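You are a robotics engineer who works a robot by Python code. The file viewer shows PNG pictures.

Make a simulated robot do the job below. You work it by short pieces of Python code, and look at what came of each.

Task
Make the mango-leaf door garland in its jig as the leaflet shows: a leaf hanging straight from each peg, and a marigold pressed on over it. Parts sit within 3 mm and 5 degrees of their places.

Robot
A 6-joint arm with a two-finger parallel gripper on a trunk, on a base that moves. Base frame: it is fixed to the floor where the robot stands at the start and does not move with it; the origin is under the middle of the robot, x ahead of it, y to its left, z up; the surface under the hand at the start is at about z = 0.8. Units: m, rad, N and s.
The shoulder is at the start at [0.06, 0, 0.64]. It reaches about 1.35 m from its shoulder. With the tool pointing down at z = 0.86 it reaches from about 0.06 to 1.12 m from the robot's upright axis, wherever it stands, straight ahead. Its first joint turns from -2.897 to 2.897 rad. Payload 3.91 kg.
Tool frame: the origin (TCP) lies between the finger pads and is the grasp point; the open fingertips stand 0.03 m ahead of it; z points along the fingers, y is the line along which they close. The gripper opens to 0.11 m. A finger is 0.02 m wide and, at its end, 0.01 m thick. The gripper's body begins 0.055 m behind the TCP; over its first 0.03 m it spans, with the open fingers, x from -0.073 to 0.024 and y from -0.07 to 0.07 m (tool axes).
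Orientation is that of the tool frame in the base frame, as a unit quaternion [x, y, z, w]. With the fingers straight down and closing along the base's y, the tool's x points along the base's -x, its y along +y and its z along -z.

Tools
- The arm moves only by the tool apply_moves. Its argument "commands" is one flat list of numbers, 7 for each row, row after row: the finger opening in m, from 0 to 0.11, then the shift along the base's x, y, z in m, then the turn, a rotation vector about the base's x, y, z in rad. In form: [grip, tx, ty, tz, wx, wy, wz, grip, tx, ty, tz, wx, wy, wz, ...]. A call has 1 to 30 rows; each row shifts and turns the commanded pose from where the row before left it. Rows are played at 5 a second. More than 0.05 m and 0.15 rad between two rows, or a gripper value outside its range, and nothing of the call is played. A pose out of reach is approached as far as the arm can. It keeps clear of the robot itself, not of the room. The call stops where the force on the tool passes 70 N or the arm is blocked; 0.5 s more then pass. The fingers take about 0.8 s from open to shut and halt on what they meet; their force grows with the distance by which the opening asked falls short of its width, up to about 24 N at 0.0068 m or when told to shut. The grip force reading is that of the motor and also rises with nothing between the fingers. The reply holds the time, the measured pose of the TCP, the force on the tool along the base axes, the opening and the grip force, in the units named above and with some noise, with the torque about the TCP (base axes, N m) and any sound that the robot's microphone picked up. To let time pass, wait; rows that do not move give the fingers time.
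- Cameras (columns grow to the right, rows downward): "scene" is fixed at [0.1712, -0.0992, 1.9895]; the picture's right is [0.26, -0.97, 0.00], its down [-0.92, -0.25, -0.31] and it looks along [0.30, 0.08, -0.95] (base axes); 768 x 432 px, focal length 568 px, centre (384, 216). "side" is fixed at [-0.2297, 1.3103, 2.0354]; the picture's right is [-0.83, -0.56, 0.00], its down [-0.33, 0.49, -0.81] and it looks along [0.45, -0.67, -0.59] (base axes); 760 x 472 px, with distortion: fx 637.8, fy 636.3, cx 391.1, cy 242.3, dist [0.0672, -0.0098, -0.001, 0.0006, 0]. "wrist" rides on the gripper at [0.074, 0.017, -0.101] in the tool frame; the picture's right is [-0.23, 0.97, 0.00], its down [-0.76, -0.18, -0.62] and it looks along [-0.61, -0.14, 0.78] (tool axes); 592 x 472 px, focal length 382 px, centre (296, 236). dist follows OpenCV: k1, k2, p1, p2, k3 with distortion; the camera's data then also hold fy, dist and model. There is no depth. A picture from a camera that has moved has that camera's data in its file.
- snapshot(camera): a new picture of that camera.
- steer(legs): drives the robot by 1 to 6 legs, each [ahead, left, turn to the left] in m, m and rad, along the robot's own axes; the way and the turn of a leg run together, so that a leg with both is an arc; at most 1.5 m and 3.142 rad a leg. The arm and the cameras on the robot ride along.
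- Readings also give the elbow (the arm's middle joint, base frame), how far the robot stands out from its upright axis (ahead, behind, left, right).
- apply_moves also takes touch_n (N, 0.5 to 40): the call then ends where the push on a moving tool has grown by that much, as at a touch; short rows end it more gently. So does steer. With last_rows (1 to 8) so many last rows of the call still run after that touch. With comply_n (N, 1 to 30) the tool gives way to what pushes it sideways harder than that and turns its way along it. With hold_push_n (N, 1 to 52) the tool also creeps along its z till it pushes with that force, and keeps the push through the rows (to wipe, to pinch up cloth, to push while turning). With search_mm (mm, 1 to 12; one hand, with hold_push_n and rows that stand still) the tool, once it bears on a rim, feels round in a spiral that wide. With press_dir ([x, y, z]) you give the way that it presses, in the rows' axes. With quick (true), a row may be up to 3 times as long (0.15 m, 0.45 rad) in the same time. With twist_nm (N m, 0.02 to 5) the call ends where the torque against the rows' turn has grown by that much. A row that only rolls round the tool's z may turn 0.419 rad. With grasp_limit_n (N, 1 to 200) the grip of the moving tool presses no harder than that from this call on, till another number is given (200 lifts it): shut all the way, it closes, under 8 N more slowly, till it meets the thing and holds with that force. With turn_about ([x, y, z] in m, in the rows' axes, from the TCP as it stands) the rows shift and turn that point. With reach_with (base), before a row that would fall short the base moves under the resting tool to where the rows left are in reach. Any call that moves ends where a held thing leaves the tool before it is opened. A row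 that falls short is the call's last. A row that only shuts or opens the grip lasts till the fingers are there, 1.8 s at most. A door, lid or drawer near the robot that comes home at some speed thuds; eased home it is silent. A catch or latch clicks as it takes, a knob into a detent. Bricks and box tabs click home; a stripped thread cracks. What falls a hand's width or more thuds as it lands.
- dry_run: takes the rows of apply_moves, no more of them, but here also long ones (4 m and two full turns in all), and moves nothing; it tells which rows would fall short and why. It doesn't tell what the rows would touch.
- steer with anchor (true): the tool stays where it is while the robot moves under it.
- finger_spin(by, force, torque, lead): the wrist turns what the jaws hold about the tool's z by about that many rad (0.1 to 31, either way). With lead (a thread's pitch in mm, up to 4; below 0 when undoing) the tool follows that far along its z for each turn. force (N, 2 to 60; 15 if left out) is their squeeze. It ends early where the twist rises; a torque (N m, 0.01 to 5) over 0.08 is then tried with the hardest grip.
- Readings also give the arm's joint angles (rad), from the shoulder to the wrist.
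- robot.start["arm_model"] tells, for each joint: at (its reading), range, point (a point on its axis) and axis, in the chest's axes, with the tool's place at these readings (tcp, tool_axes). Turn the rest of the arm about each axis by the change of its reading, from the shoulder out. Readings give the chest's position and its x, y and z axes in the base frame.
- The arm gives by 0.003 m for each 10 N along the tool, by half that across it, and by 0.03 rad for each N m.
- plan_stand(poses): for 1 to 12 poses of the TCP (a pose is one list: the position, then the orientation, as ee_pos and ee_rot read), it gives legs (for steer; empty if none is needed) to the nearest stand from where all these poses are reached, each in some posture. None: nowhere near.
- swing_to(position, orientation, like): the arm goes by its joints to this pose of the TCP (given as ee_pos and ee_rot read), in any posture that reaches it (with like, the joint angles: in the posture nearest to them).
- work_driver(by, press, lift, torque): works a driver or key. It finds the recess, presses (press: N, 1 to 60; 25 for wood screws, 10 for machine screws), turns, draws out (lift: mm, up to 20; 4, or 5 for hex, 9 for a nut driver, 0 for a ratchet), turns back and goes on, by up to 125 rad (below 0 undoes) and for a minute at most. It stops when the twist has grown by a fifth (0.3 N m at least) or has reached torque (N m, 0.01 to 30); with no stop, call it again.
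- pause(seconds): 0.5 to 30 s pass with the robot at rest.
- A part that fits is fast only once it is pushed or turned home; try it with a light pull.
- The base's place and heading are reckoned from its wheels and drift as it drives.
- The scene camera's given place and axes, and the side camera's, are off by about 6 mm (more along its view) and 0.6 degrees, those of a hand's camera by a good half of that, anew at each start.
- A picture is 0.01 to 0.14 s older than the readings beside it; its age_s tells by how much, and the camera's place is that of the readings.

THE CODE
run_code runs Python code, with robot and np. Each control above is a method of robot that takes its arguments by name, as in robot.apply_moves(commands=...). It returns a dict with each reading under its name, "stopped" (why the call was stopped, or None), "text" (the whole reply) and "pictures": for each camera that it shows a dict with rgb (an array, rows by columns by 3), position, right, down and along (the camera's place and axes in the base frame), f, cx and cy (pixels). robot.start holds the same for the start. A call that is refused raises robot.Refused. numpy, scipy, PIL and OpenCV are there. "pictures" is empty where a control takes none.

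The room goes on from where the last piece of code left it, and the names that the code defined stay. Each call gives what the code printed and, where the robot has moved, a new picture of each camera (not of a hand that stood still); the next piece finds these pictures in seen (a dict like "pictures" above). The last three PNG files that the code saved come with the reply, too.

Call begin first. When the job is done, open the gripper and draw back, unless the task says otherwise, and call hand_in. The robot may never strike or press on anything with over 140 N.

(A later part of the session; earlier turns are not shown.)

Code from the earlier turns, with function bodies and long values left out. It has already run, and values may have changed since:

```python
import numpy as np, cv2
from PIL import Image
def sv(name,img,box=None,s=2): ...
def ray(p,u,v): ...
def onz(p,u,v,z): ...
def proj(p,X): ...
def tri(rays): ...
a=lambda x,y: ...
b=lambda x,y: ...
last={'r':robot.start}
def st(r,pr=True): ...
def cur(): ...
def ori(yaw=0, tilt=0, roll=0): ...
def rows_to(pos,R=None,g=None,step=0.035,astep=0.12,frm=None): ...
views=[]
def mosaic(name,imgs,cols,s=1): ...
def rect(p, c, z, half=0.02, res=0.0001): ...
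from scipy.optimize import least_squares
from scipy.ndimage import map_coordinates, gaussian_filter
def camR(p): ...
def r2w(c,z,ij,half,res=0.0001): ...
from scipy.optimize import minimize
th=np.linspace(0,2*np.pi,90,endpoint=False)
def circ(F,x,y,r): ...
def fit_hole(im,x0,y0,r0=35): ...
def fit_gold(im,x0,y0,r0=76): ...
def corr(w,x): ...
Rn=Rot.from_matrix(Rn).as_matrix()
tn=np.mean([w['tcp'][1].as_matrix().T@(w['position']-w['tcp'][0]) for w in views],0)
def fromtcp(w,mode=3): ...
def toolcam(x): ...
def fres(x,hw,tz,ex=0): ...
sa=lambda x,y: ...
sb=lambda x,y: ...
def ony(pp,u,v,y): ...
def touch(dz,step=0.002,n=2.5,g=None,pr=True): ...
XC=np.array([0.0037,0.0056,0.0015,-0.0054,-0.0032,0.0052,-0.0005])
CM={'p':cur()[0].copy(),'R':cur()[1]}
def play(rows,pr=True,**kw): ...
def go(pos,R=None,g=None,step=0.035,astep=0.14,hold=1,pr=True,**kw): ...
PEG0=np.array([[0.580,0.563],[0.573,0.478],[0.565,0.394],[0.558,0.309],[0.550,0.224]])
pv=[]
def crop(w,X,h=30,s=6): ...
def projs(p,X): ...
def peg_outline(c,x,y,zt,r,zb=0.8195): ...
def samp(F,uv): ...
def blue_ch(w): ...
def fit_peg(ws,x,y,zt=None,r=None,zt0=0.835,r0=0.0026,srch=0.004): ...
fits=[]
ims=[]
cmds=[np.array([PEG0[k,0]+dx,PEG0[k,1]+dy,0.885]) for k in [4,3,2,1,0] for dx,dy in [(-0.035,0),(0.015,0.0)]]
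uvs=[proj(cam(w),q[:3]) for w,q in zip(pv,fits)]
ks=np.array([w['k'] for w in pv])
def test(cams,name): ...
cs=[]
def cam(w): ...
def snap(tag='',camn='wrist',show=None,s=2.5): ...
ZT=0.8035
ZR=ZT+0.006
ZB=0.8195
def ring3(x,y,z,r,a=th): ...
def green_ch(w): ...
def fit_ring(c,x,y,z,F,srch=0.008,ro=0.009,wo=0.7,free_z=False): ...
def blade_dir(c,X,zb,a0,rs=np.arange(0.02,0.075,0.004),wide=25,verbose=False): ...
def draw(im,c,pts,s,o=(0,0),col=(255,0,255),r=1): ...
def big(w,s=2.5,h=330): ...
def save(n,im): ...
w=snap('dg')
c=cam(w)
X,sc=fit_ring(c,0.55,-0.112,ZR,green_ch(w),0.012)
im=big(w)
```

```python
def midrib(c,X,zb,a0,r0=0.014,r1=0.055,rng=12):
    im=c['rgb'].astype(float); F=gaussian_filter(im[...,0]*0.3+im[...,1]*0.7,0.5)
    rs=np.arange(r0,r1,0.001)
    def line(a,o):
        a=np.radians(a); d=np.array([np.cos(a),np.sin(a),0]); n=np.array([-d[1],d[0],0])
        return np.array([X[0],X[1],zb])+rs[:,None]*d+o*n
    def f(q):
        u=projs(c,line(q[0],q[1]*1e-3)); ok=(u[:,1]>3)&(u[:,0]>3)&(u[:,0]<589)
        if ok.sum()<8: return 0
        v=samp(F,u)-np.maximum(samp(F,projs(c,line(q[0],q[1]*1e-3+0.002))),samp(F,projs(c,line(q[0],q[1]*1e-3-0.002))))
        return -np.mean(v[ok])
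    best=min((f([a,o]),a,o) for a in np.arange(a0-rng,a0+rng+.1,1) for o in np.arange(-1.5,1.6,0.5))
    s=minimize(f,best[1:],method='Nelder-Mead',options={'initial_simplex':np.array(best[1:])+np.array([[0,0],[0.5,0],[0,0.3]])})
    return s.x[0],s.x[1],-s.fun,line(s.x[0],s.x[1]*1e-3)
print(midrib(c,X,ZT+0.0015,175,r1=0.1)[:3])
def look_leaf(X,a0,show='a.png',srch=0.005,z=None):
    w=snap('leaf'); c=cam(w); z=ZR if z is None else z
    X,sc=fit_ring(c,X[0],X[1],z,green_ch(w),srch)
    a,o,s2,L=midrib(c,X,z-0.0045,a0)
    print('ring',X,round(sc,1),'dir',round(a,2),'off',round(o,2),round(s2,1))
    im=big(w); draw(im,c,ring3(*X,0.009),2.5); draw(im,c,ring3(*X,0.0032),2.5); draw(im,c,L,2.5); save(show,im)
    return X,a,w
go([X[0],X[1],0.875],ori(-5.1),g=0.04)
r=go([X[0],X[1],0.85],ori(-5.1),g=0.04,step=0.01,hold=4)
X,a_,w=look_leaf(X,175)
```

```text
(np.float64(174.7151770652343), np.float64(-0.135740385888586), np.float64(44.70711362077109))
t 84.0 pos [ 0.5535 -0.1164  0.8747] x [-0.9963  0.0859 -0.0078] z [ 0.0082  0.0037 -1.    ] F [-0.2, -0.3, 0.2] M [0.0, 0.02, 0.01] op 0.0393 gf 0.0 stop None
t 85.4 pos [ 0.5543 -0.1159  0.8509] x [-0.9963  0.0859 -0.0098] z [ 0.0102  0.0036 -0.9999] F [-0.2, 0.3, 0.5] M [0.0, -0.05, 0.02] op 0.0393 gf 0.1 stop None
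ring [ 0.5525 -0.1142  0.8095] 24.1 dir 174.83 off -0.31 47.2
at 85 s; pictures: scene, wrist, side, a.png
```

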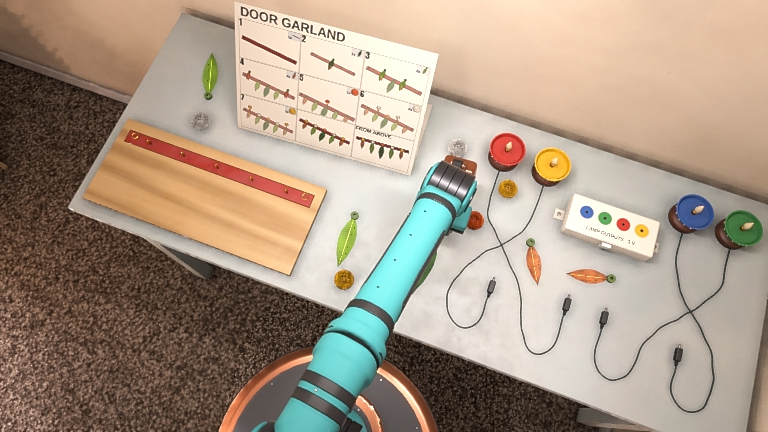

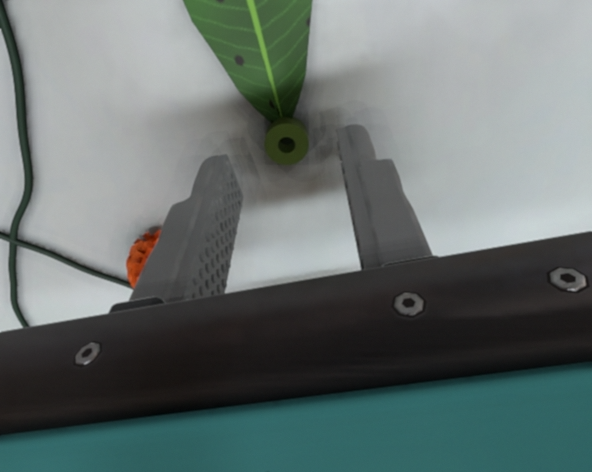

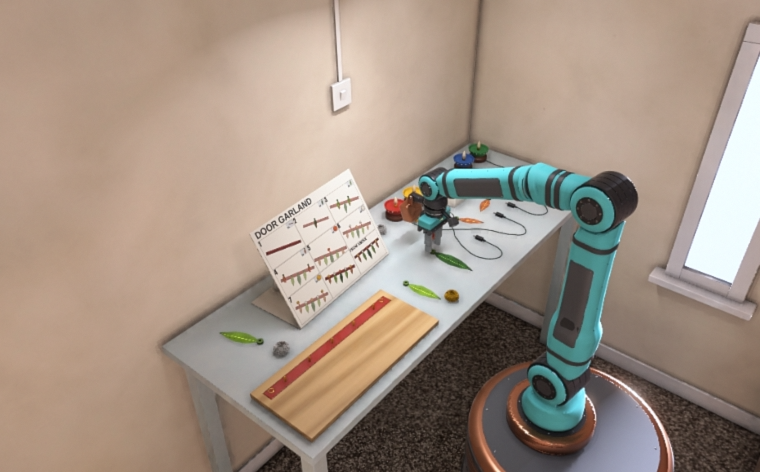

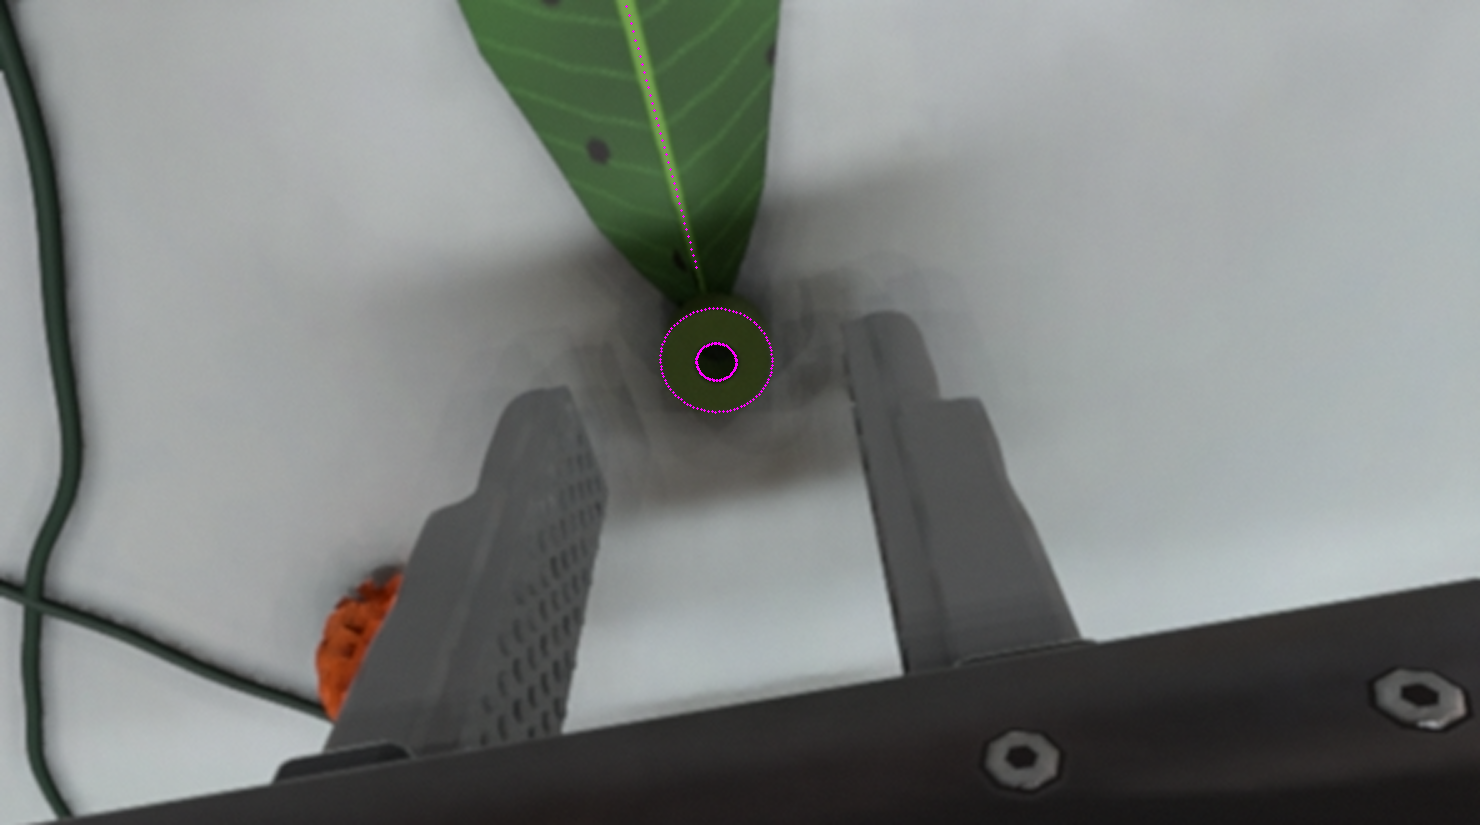

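```python
tn2=np.mean([ (camR(w)@Rn.T).T@(w['position']-w['tcp'][0]) for w in views],0); print(tn2,tn)
def est(w):
    Rm=camR(w)@Rn.T
    pp=w['position']-Rm@tn2
    if 'cmd' in w: return 0.45*w['cmd'][0]+0.25*w['tcp'][0]+0.3*pp,Rm
    return 0.5*w['tcp'][0]+0.5*pp,Rm
def cam(w):
    p,Rm=est(w); o=dict(w); o['right'],o['down'],o['along']=(Rm@Rn).T; o['position']=p+Rm@tn
    return corr(o,XC)
def tcam(w):
    o=toolcam(XC); o['rgb']=w['rgb']; return o
def inhand_leaf(w,zt=0.0215,a0=0,show='a.png',free=False):
    # frame with z up: (x,-y,-z) of tool
    T=tcam(w); M=np.diag([1,-1,-1.])
    for k in('position','right','down','along'): T[k]=M@T[k]
    F=green_ch(w)
    X,sc=fit_ring(T,0,0,-zt,F,0.004,free_z=free)
    a,o,s2,L=midrib(T,X,X[2]-0.0045,a0)
    print('in hand (x,-y,-z)',X,round(sc,1),'dir',round(a,2),'off',round(o,2),round(s2,1))
    im=cv2.resize(w['rgb'][:260,180:400],None,fx=4,fy=4,interpolation=cv2.INTER_CUBIC)
    for pts in(ring3(*X,0.009),ring3(*X,0.0032),L): draw(im,T,pts,4,(180,0))
    if show: save(show,im)
    return M@X,a
r=go([0.553,-0.1143,0.834],ori(-5.1),g=0.03,step=0.005,hold=1)
r=touch(0.007,0.0007,2.0)
zt=cur()[0][2]
r=play([[0.03,0,0,0.0008,0,0,0],[0.03,0,0,0,0,0,0]])
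w=snap('pre'); inhand_leaf(w,show='a.png')
r=play([[0.0,0,0,0,0,0,0]]*3,grasp_limit_n=14)
w=snap('grip'); inhand_leaf(w,show='b.png')
r=go(CM['p']+[0,0,0.05],step=0.01,hold=3)
w=snap('held'); H,ah=inhand_leaf(w,show='c.png')
```

```text
[ 0.0734  0.0168 -0.0998] [ 0.0731  0.017  -0.0999]
t 86.6 pos [ 0.5524 -0.1148  0.8339] x [-0.9963  0.0859 -0.0078] z [ 0.0082  0.0037 -1.    ] F [0.5, -0.3, -0.1] M [0.02, 0.03, 0.02] op 0.0294 gf 0.1 stop None
t 88.7 pos [ 0.5519 -0.1155  0.8308] x [-0.9963  0.0859 -0.0078] z [ 0.0082  0.0037 -1.    ] F [0.7, -0.3, 0.4] M [0.05, 0.02, 0.03] op 0.0294 gf 0.1 stop stopped in row 8: the force on the tool changed by as much as was asked; the commanded pose now lies on the row's line, as far along as the tool got
t 89.5 pos [ 0.5521 -0.1144  0.8308] x [-0.9963  0.0859 -0.0078] z [ 0.0082  0.0037 -1.    ] F [0.2, 0.7, 0.3] M [-0.01, -0.02, -0.04] op 0.0294 gf 0.1 stop None
in hand (x,-y,-z) [-0.      0.0011 -0.0215] 21.3 dir -0.16 off -0.37 52.7
t 90.9 pos [ 0.553  -0.1148  0.8303] x [-0.9965  0.084  -0.0057] z [ 0.0062  0.0057 -1.    ] F [0.4, 0.0, 0.2] M [0.01, 0.03, 0.04] op 0.0168 gf 12.4 stop None
in hand (x,-y,-z) [-0.0004  0.0003 -0.0215] 12.1 dir -0.03 off -0.49 50.3
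t 92.8 pos [ 0.5533 -0.1152  0.8805] x [-0.9965  0.084  -0.0057] z [ 0.0062  0.0057 -1.    ] F [1.2, 0.2, 0.0] M [0.02, -0.02, 0.0] op 0.0168 gf 13.0 stop None
in hand (x,-y,-z) [ 0.0003 -0.     -0.0215] 11.4 dir -0.03 off -0.17 53.0
at 93 s; pictures: scene, wrist, side, a.png, b.png, c.png
```

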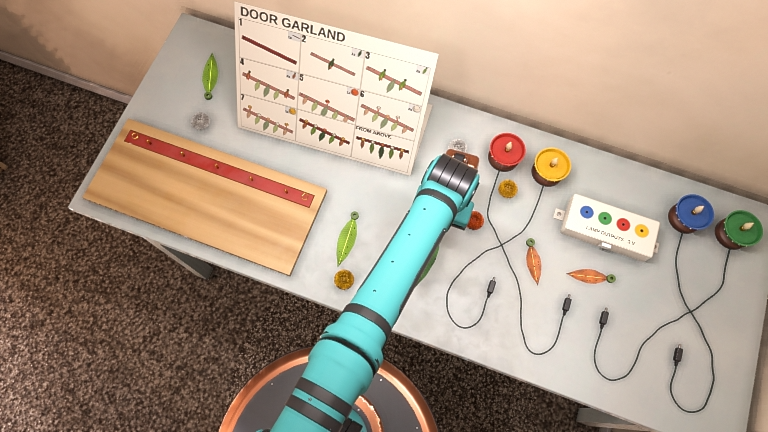

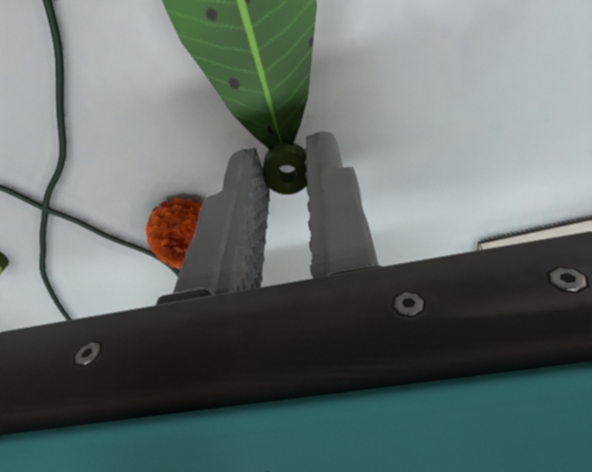

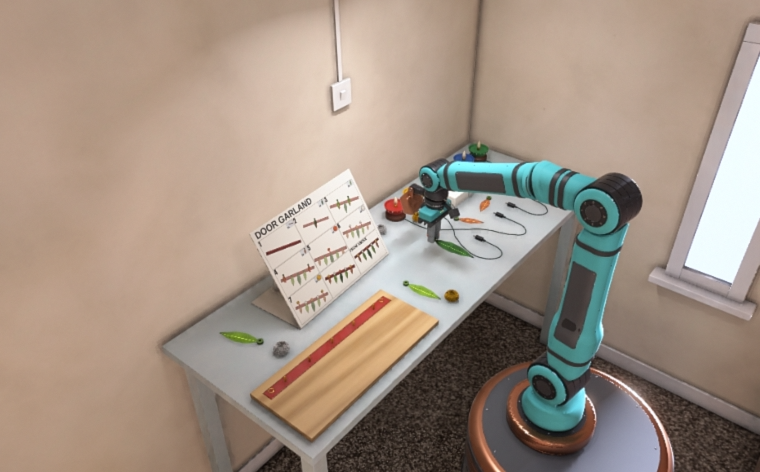

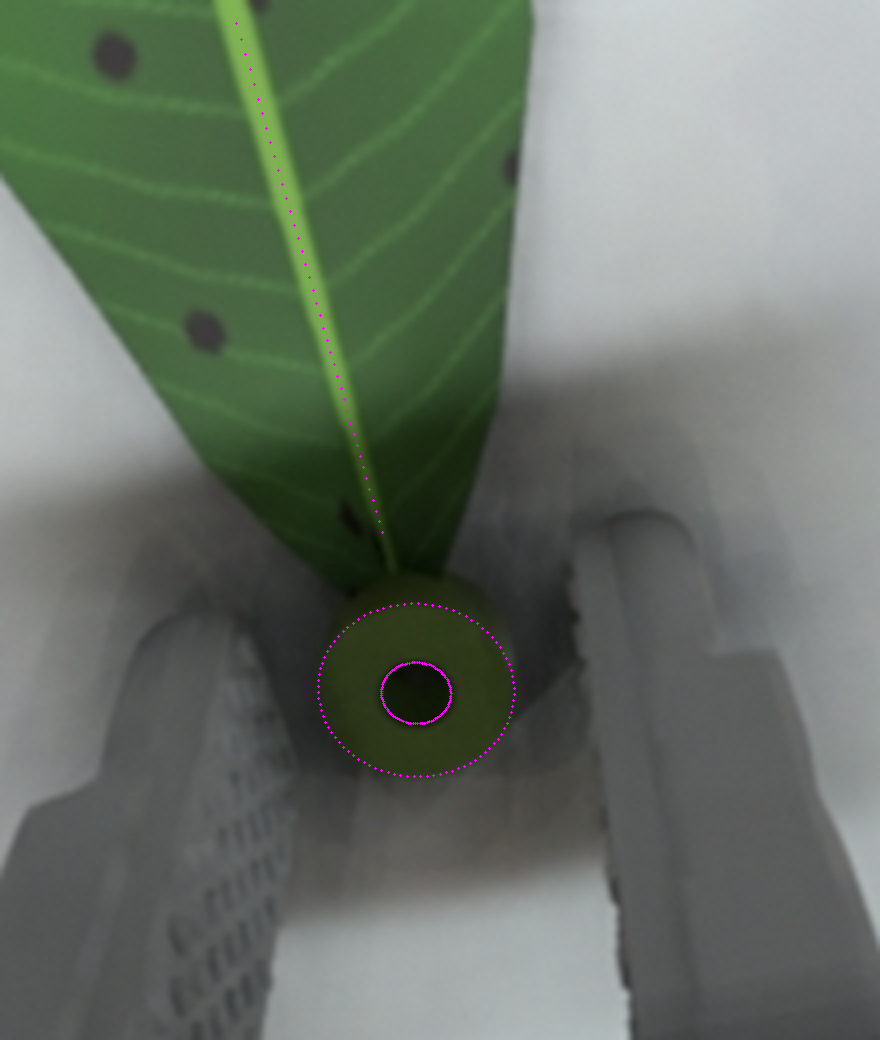

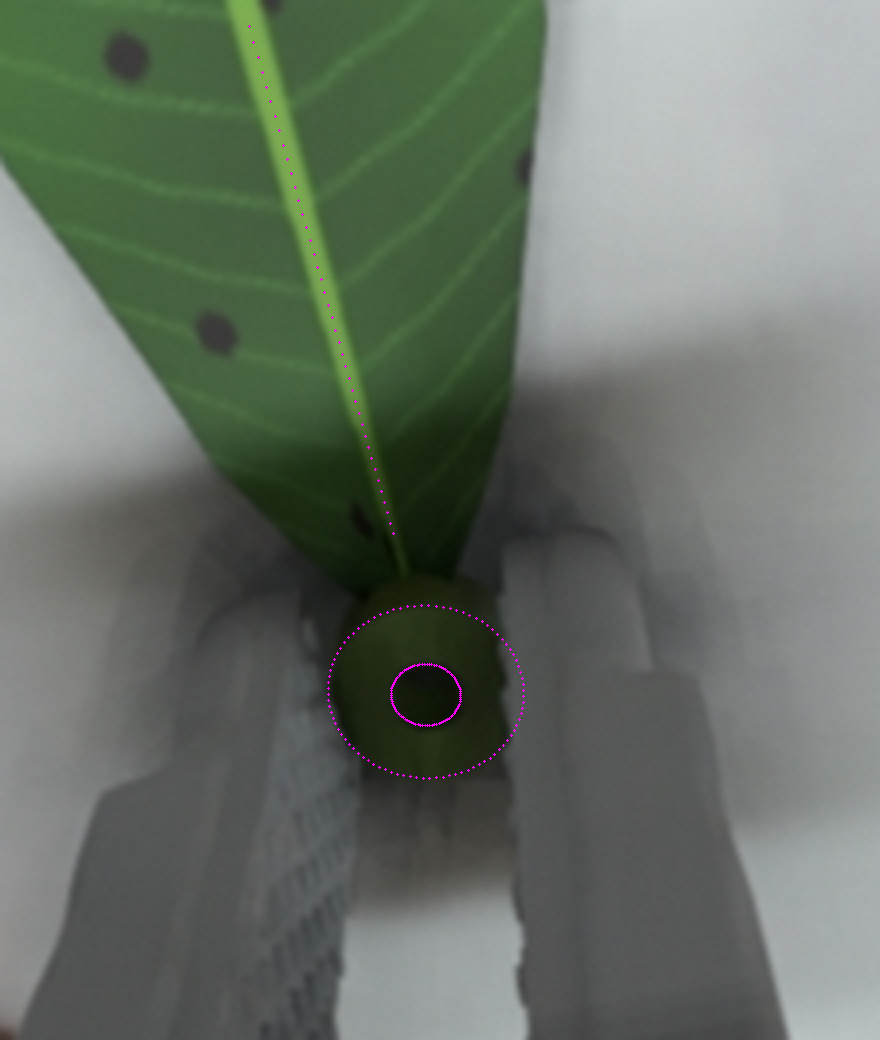

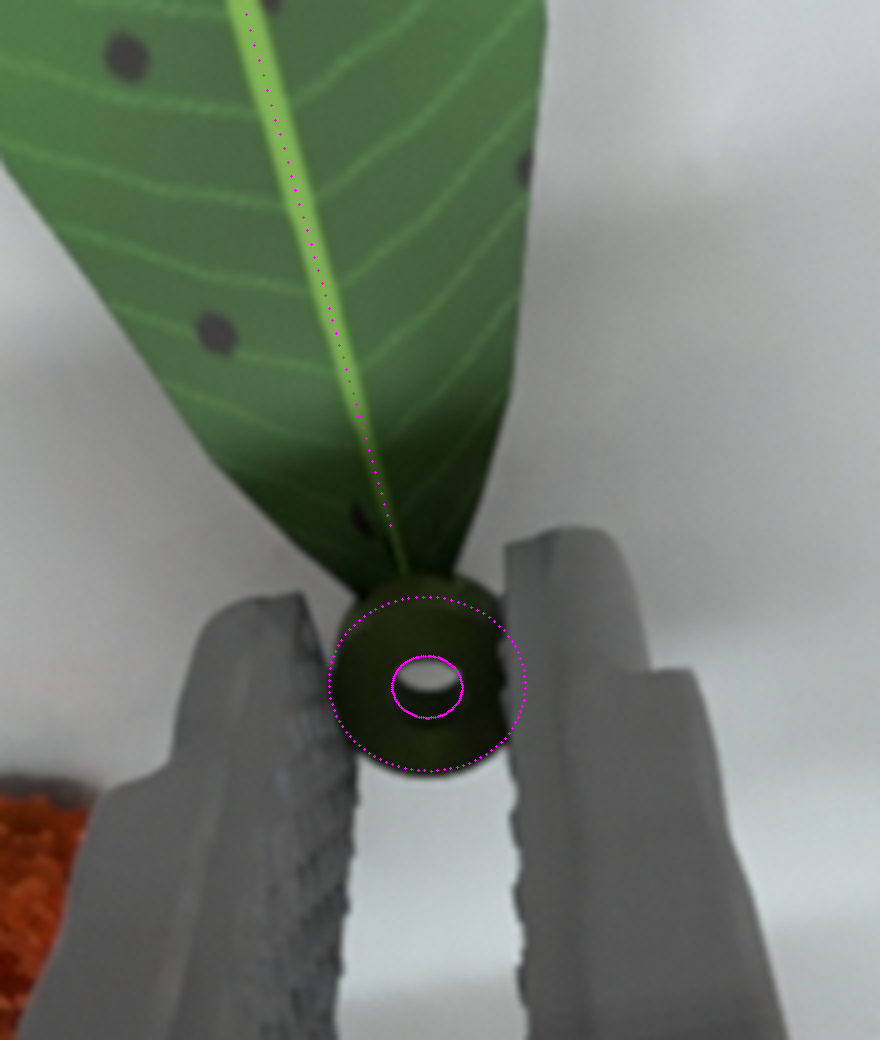

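```python
YAW=-5.2
uvec=np.array([np.sin(np.radians(5.2)),np.cos(np.radians(5.2)),0])  # along band to the left
fvec=np.array([uvec[1],-uvec[0],0])  # across band, away from robot
PEG=np.array([np.array([0.5641,0.3930,0])+uvec*0.085*(2-k) for k in range(5)]); print(PEG)
ZS=0.8338
def lens(w,zm=0.0243):
    T=tcam(w); u=proj(T,[0,0,zm]); g=w['rgb'].astype(float)[...,2]+w['rgb'].astype(float)[...,0]
    yy,xx=np.mgrid[:g.shape[0],:g.shape[1]]; m=np.hypot(xx+.5-u[0],yy+.5-u[1])<11
    v=np.clip(g-np.percentile(g[m],40)-0.15*(g[m].max()-np.percentile(g[m],40)),0,None)*m
    c=((xx+.5)*v).sum()/v.sum(),((yy+.5)*v).sum()/v.sum()
    return onz(T,*c,zm)
print(lens(w))
def look_peg(k,show='a.png',srch=0.002):
    w=snap('peg'); q,sc=fit_peg([w],*PEG[k,:2],zt=ZS,r=0.00255,srch=srch); c=cam(w)
    im,o=crop(w,[*q,0.828],60,7); draw(im,c,peg_outline(c,*q,ZS,0.00255),7,o,(0,255,255))
    if show: save(show,im)
    p,Rm=est(w); rel=np.r_[q,ZS]-p
    print('peg',q,round(sc,3),'rel',rel,'-> cmd',CM['p'][:2]+rel[:2])
    return rel,Rm,w
go([0.553,-0.114,0.905],ori(YAW),pr=False)
tgt=PEG[2]-0.02*fvec+0.002*uvec
go([tgt[0],tgt[1],0.905],ori(YAW),step=0.04,pr=False)
go([tgt[0],tgt[1],0.871],ori(YAW),step=0.008,hold=5)
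rel,Rm,w=look_peg(2)
inhand_leaf(w,show='b.png'); print(lens(w))
```

```text
[[0.5795 0.5623 0.    ]
 [0.5718 0.4777 0.    ]
 [0.5641 0.393  0.    ]
 [0.5564 0.3083 0.    ]
 [0.5487 0.2237 0.    ]]
[0.     0.     0.0243]
t 99.3 pos [0.5439 0.3944 0.8694] x [-0.9965  0.0839 -0.0038] z [ 0.0042  0.0038 -1.    ] F [0.8, 0.5, -0.1] M [0.05, -0.01, -0.02] op 0.0168 gf 12.6 stop None
peg [0.5648 0.3933] 0.107 rel [ 0.0206 -0.0023 -0.0365] -> cmd [0.565  0.3945]
in hand (x,-y,-z) [-0.0001  0.0002 -0.0215] 11.4 dir 0.02 off -0.42 41.7
[ 0.0001 -0.0001  0.0243]
at 99 s; pictures: scene, wrist, side, a.png, b.png
```

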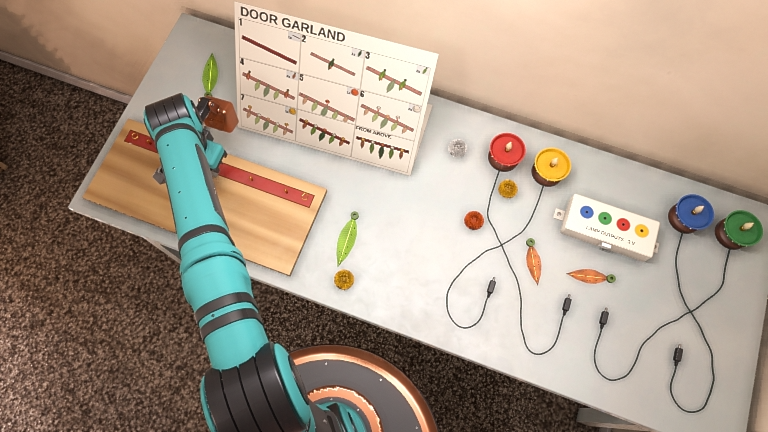

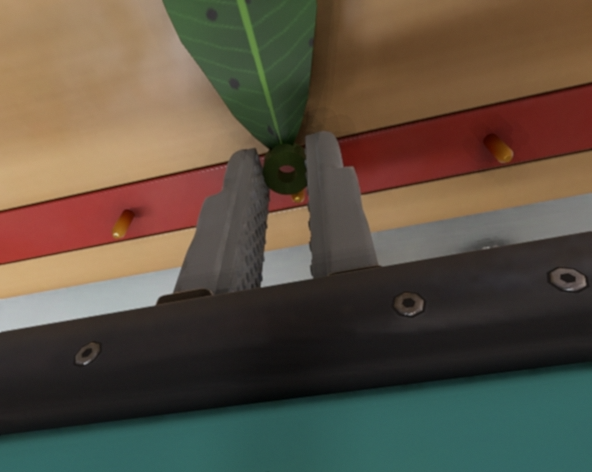

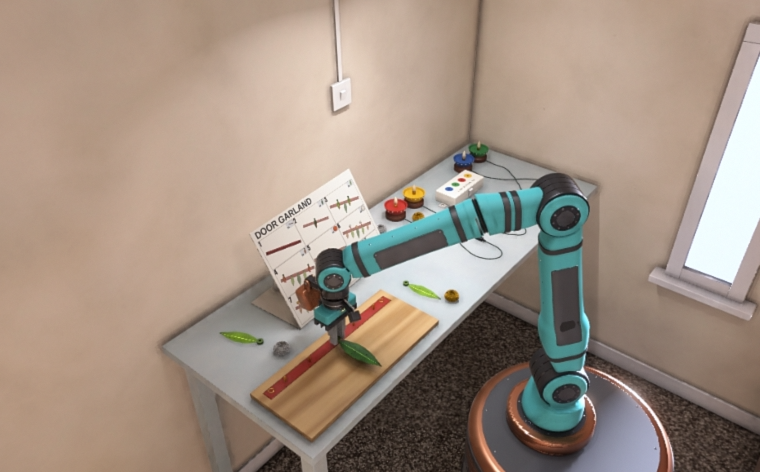

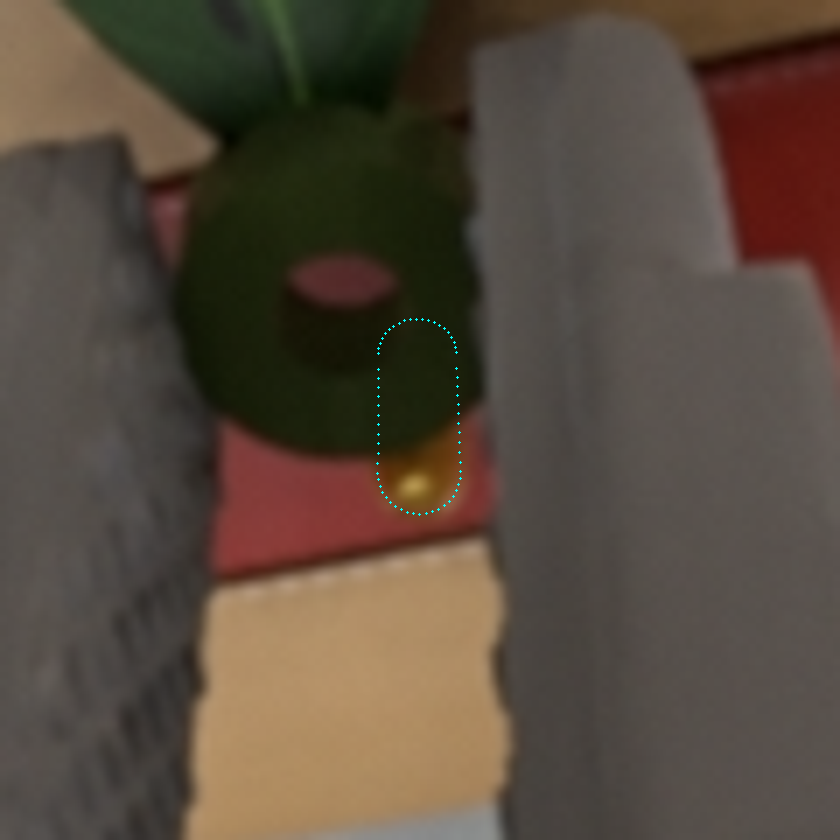

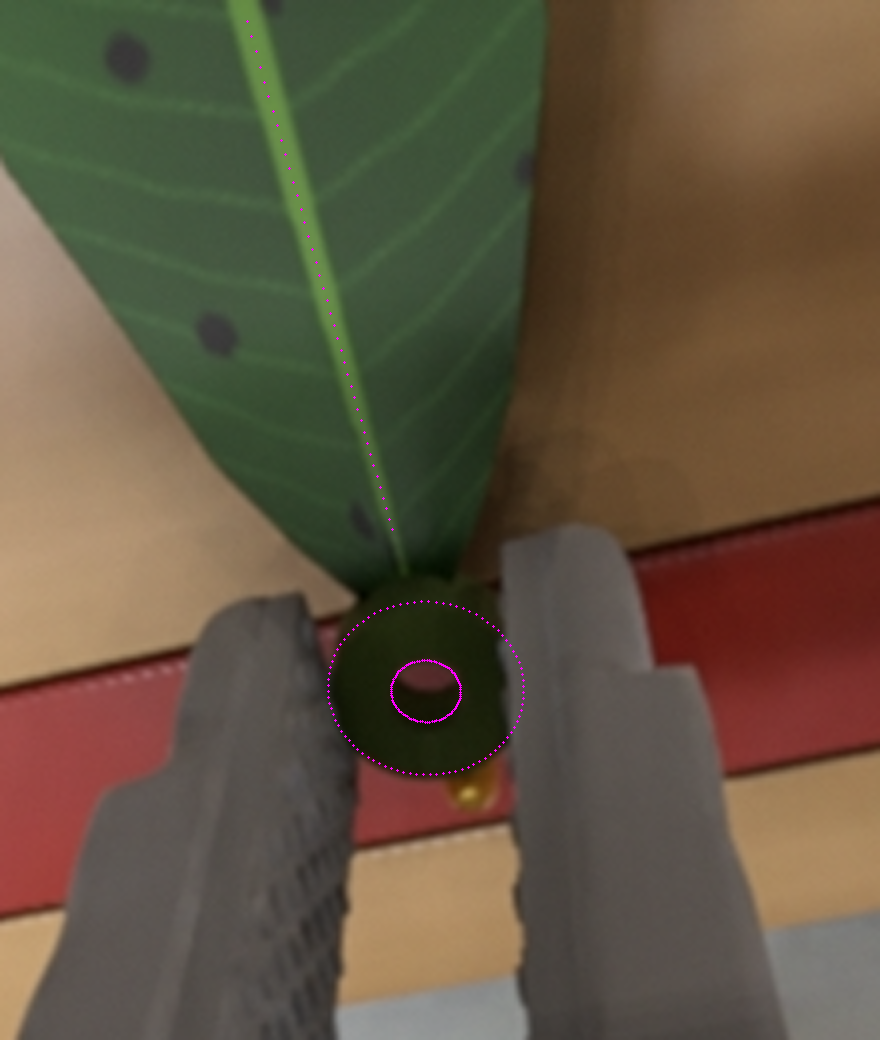

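```python
def nb(w,ks):
    return np.array([fit_peg([w],*PEG[k,:2],zt=ZS,r=0.00255,srch=0.002)[0] for k in ks])
q2=fit_peg([w],*PEG[2,:2],zt=ZS,r=0.00255,srch=0.002)[0]
N=nb(w,[1,3]); print(N,N.mean(0),q2,np.linalg.norm(N[0]-N[1]))
off=q2-N.mean(0)
def relnow(ks,off,H=np.array([0,0,0.0275])):
    w=snap('al'); N=nb(w,ks); p,Rm=est(w); e=N.mean(0)+off-(p+Rm@H)[:2]
    print('peg - hole (mm)',e*1e3,'spacing',np.linalg.norm(N[0]-N[-1]),'est-cmd',(p-CM['p'])*1e3); return e,w
go([0.5647,0.3932,0.868],ori(YAW),step=0.005,hold=5)
e,w=relnow([1,3],off)
```

```text
[[0.5724 0.4778]
 [0.5573 0.308 ]] [0.5648 0.3929] [0.5648 0.3933] 0.17047921174830208
t 101.4 pos [0.5634 0.3925 0.8671] x [-0.9965  0.0839 -0.0038] z [ 0.0042  0.0038 -1.    ] F [0.4, 0.2, -0.3] M [-0.01, -0.01, 0.0] op 0.0168 gf 13.1 stop None
peg - hole (mm) [0.3725 0.4957] spacing 0.17092857878769838 est-cmd [-0.5534 -0.5123 -0.3368]
at 101 s; pictures: scene, wrist, side
```

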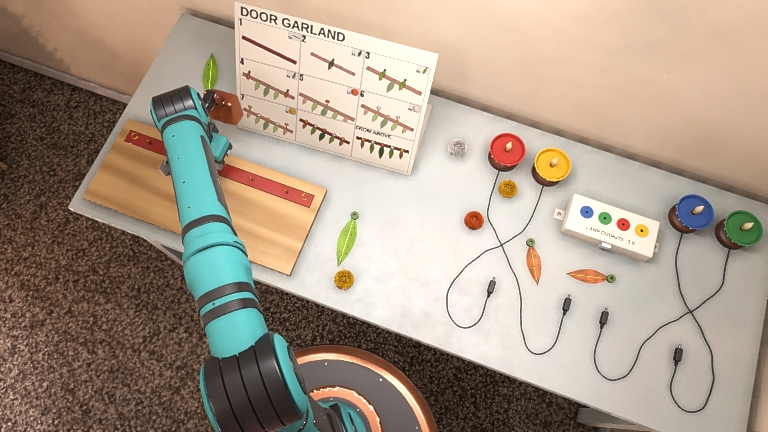

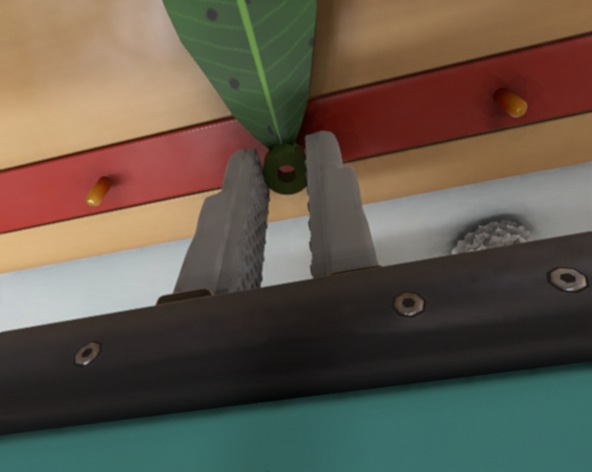

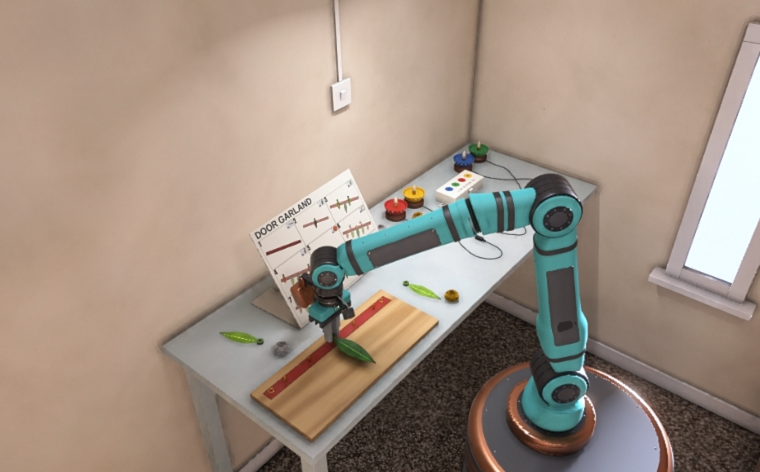

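```python
play([[0,0.0002,0.0004,-0.001,0,0,0]])
r=touch(0.011,0.001,2.5)
w=snap('ins'); inhand_leaf(w,show='a.png')
```

```text
t 101.8 pos [0.5633 0.3926 0.867 ] x [-0.9965  0.0839 -0.0038] z [ 0.0042  0.0038 -1.    ] F [0.5, -0.5, 0.0] M [0.0, -0.02, -0.04] op 0.0168 gf 13.4 stop None
t 104.5 pos [0.5646 0.3928 0.8553] x [-0.9965  0.0839 -0.0038] z [ 0.0042  0.0038 -1.    ] F [-0.4, 0.8, -0.6] M [0.0, -0.01, -0.03] op 0.0168 gf 12.7 stop None
in hand (x,-y,-z) [ 0.0033 -0.0007 -0.0215] 3.0 dir -0.07 off 0.51 41.5
at 104 s; pictures: scene, wrist, side, a.png
```

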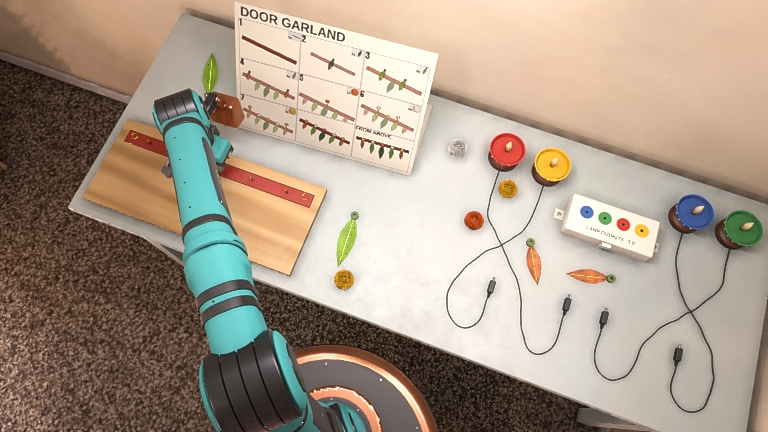

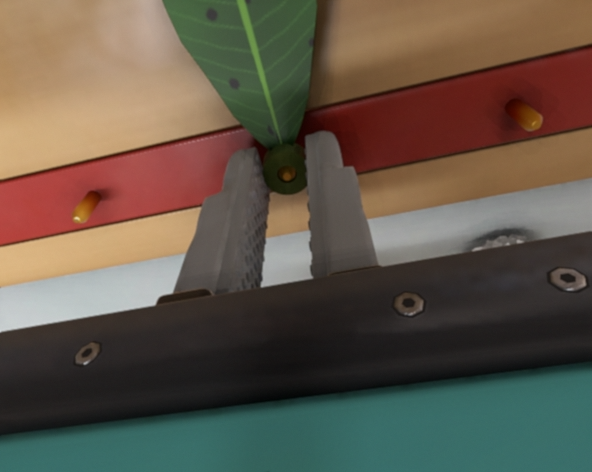

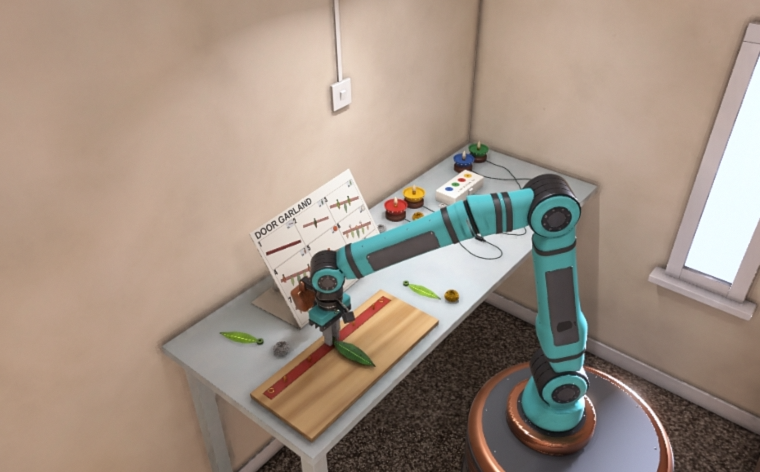

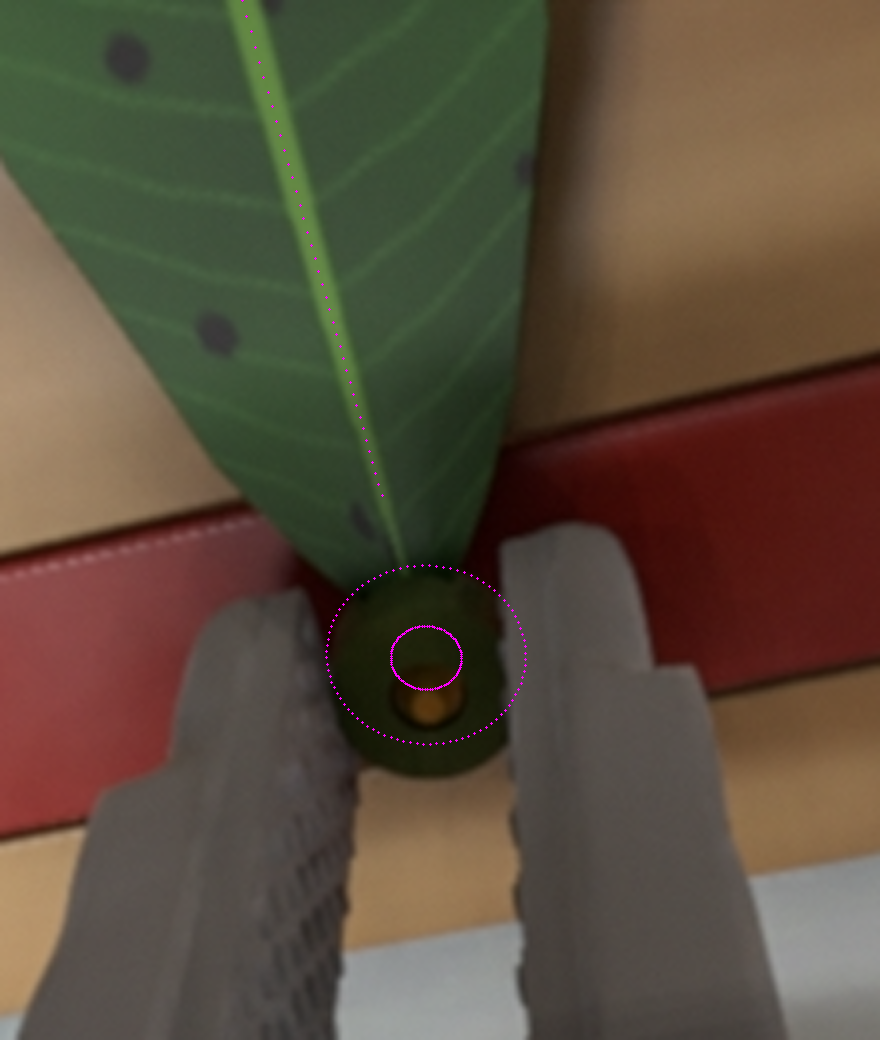

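```python
r=touch(0.012,0.0008,3)
r=st(robot.pause(seconds=0.6)); print([l for l in r['text'].split('\n') if 'mean' in l or 'sound' in l])
r=play([[0.021,0,0,0,0,0,0],[0.025,0,0,0,0,0,0],[0.03,0,0,0,0,0,0],[0.03,0,0,0,0,0,0]])
r=go(CM['p']+[0,0,0.04],step=0.008)
r=go([0.50,0.398,0.90],g=0.11,hold=4)
w=snap('chk'); c=cam(w)
def chk_leaf(w,k,r1=0.09):
    c=cam(w); a,o,s2,L=midrib(c,PEG[k],ZB+0.0015,174.8,r0=0.024,r1=r1); print('leaf',k,'dir',round(a,2),'dev',round(a-174.8,2),'off',round(o,2),round(s2,1)); return L
L=chk_leaf(w,2); im=big(w); draw(im,c,L,2.5); draw(im,c,ring3(*PEG[2,:2],ZB+0.006,0.009),2.5); save('a.png',im)
```

```text
t 107.5 pos [0.5646 0.3932 0.8484] x [-0.9965  0.0839 -0.0038] z [ 0.0042  0.0038 -1.    ] F [-0.1, 0.5, 1.7] M [0.01, 0.01, 0.0] op 0.0168 gf 13.3 stop stopped in row 13: the force on the tool changed by as much as was asked; the commanded pose now lies on the row's line, as far along as the tool got
t 108.2 pos [0.5646 0.3932 0.8484] x [-0.9965  0.0839 -0.0038] z [ 0.0042  0.0038 -1.    ] F [0.3, 1.3, 1.4] M [0.01, -0.02, 0.01] op 0.0168 gf 12.6 stop None
['mean force: [0.04, 0.55, 1.74]']
t 109.2 pos [0.5647 0.3933 0.8483] x [-0.9963  0.0859 -0.0019] z [ 0.0021  0.0019 -1.    ] F [0.6, 0.3, -0.7] M [0.03, 0.04, -0.01] op 0.0303 gf 0.0 stop None
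t 110.9 pos [0.5642 0.3921 0.888 ] x [-0.9963  0.0859 -0.0019] z [ 0.0021  0.0019 -1.    ] F [-1.6, -0.8, -0.2] M [-0.01, -0.03, 0.02] op 0.0303 gf 0.0 stop None
t 112.2 pos [0.4998 0.3973 0.8991] x [-0.9963  0.0859 -0.002 ] z [ 0.002  -0.0001 -1.    ] F [0.9, 0.4, -1.1] M [-0.02, 0.0, -0.02] op 0.1099 gf 0.1 stop None
leaf 2 dir 174.99 dev 0.19 off -0.28 47.6
at 112 s; pictures: scene, wrist, side, a.png
```

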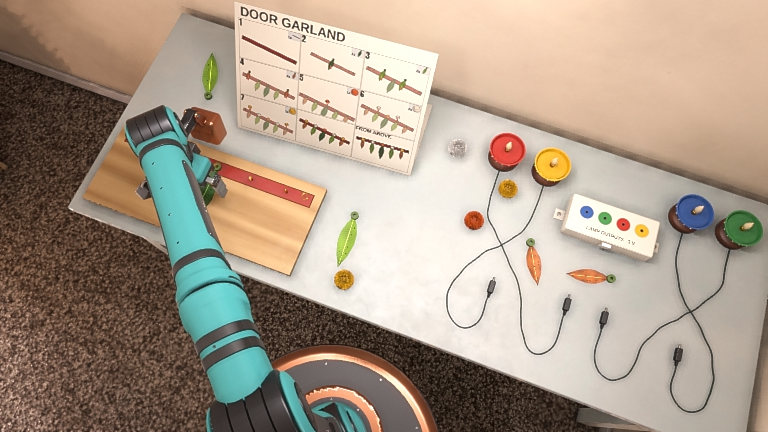

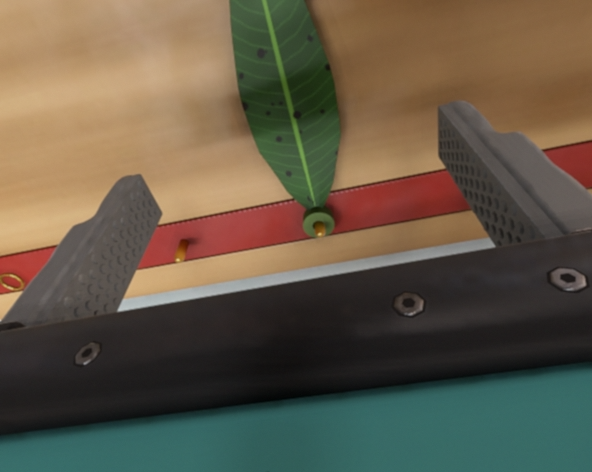

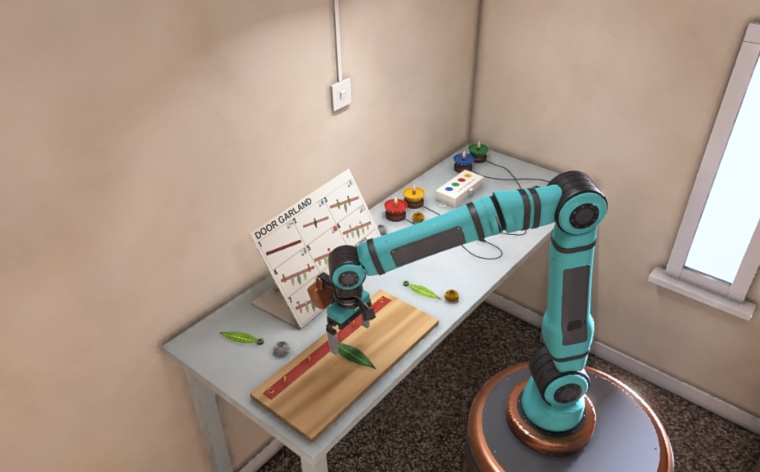

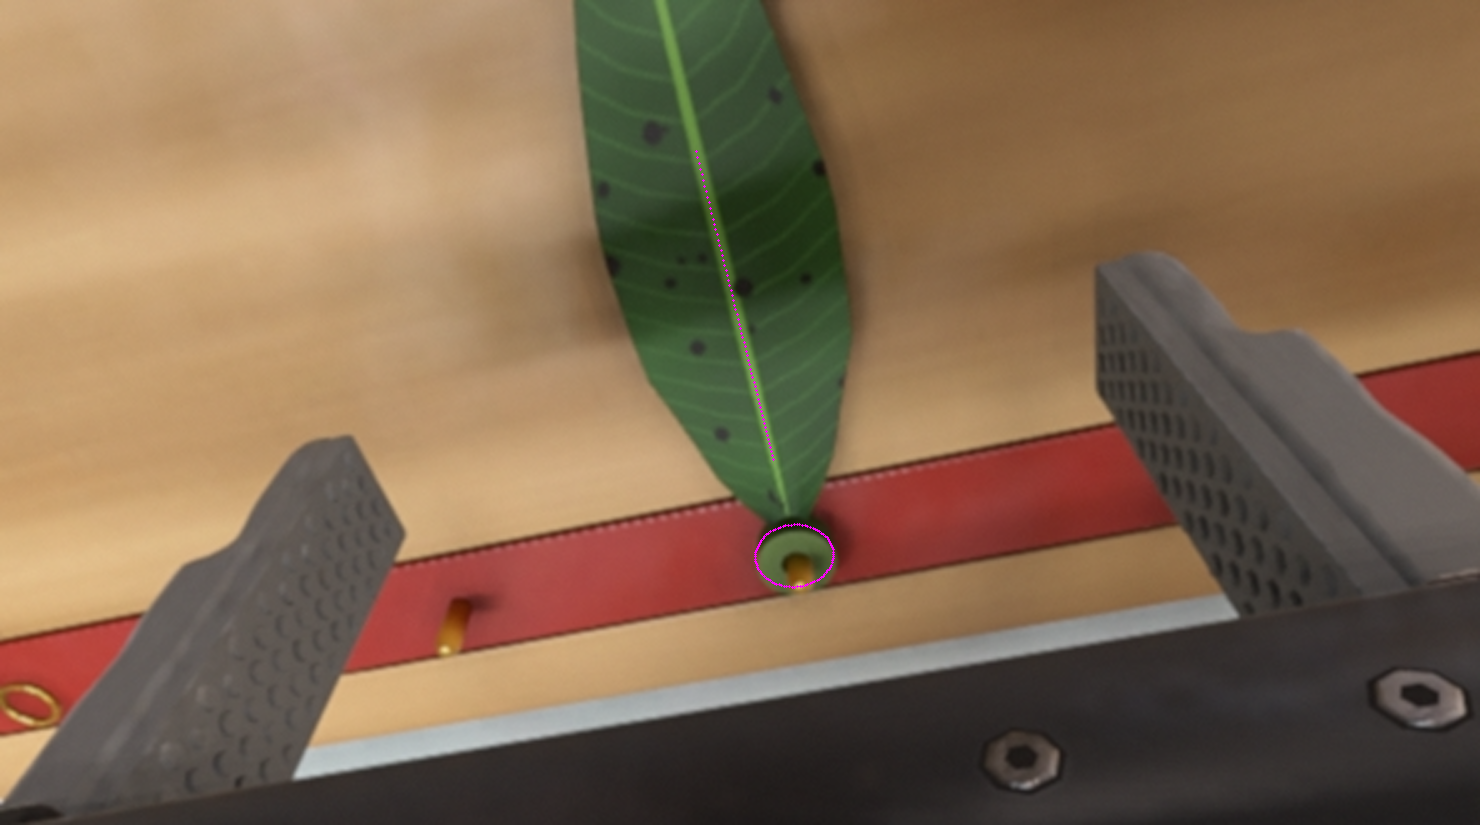

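```python
go([0.50,0.07,0.90],ori(-1),step=0.04,pr=False)
go([0.53,0.065,0.875],ori(-1),g=0.04,hold=4)
X,a_,w=look_leaf([0.5403,0.0647],179,'b.png',srch=0.008)
go([X[0],X[1],0.85],ori(a_-180),g=0.035,step=0.008,hold=4)
X,a_,w=look_leaf(X,a_,'a.png',srch=0.003)
```

```text
t 117.2 pos [0.5288 0.0639 0.8747] x [-0.9998  0.022  -0.004 ] z [ 0.004 -0.002 -1.   ] F [-0.5, 0.0, 0.7] M [0.01, 0.01, -0.03] op 0.0611 gf 0.2 stop None
ring [0.5409 0.0649 0.8095] 25.5 dir 178.83 off -0.2 64.5
t 119.5 pos [0.5391 0.0649 0.8487] x [-0.9998  0.02   -0.    ] z [-0.    -0.002 -1.   ] F [0.1, -0.7, 0.3] M [-0.02, 0.01, 0.0] op 0.0351 gf 0.1 stop None
ring [0.5405 0.0648 0.8095] 26.0 dir 178.94 off -0.33 68.7
at 120 s; pictures: scene, wrist, side, b.png, a.png
```

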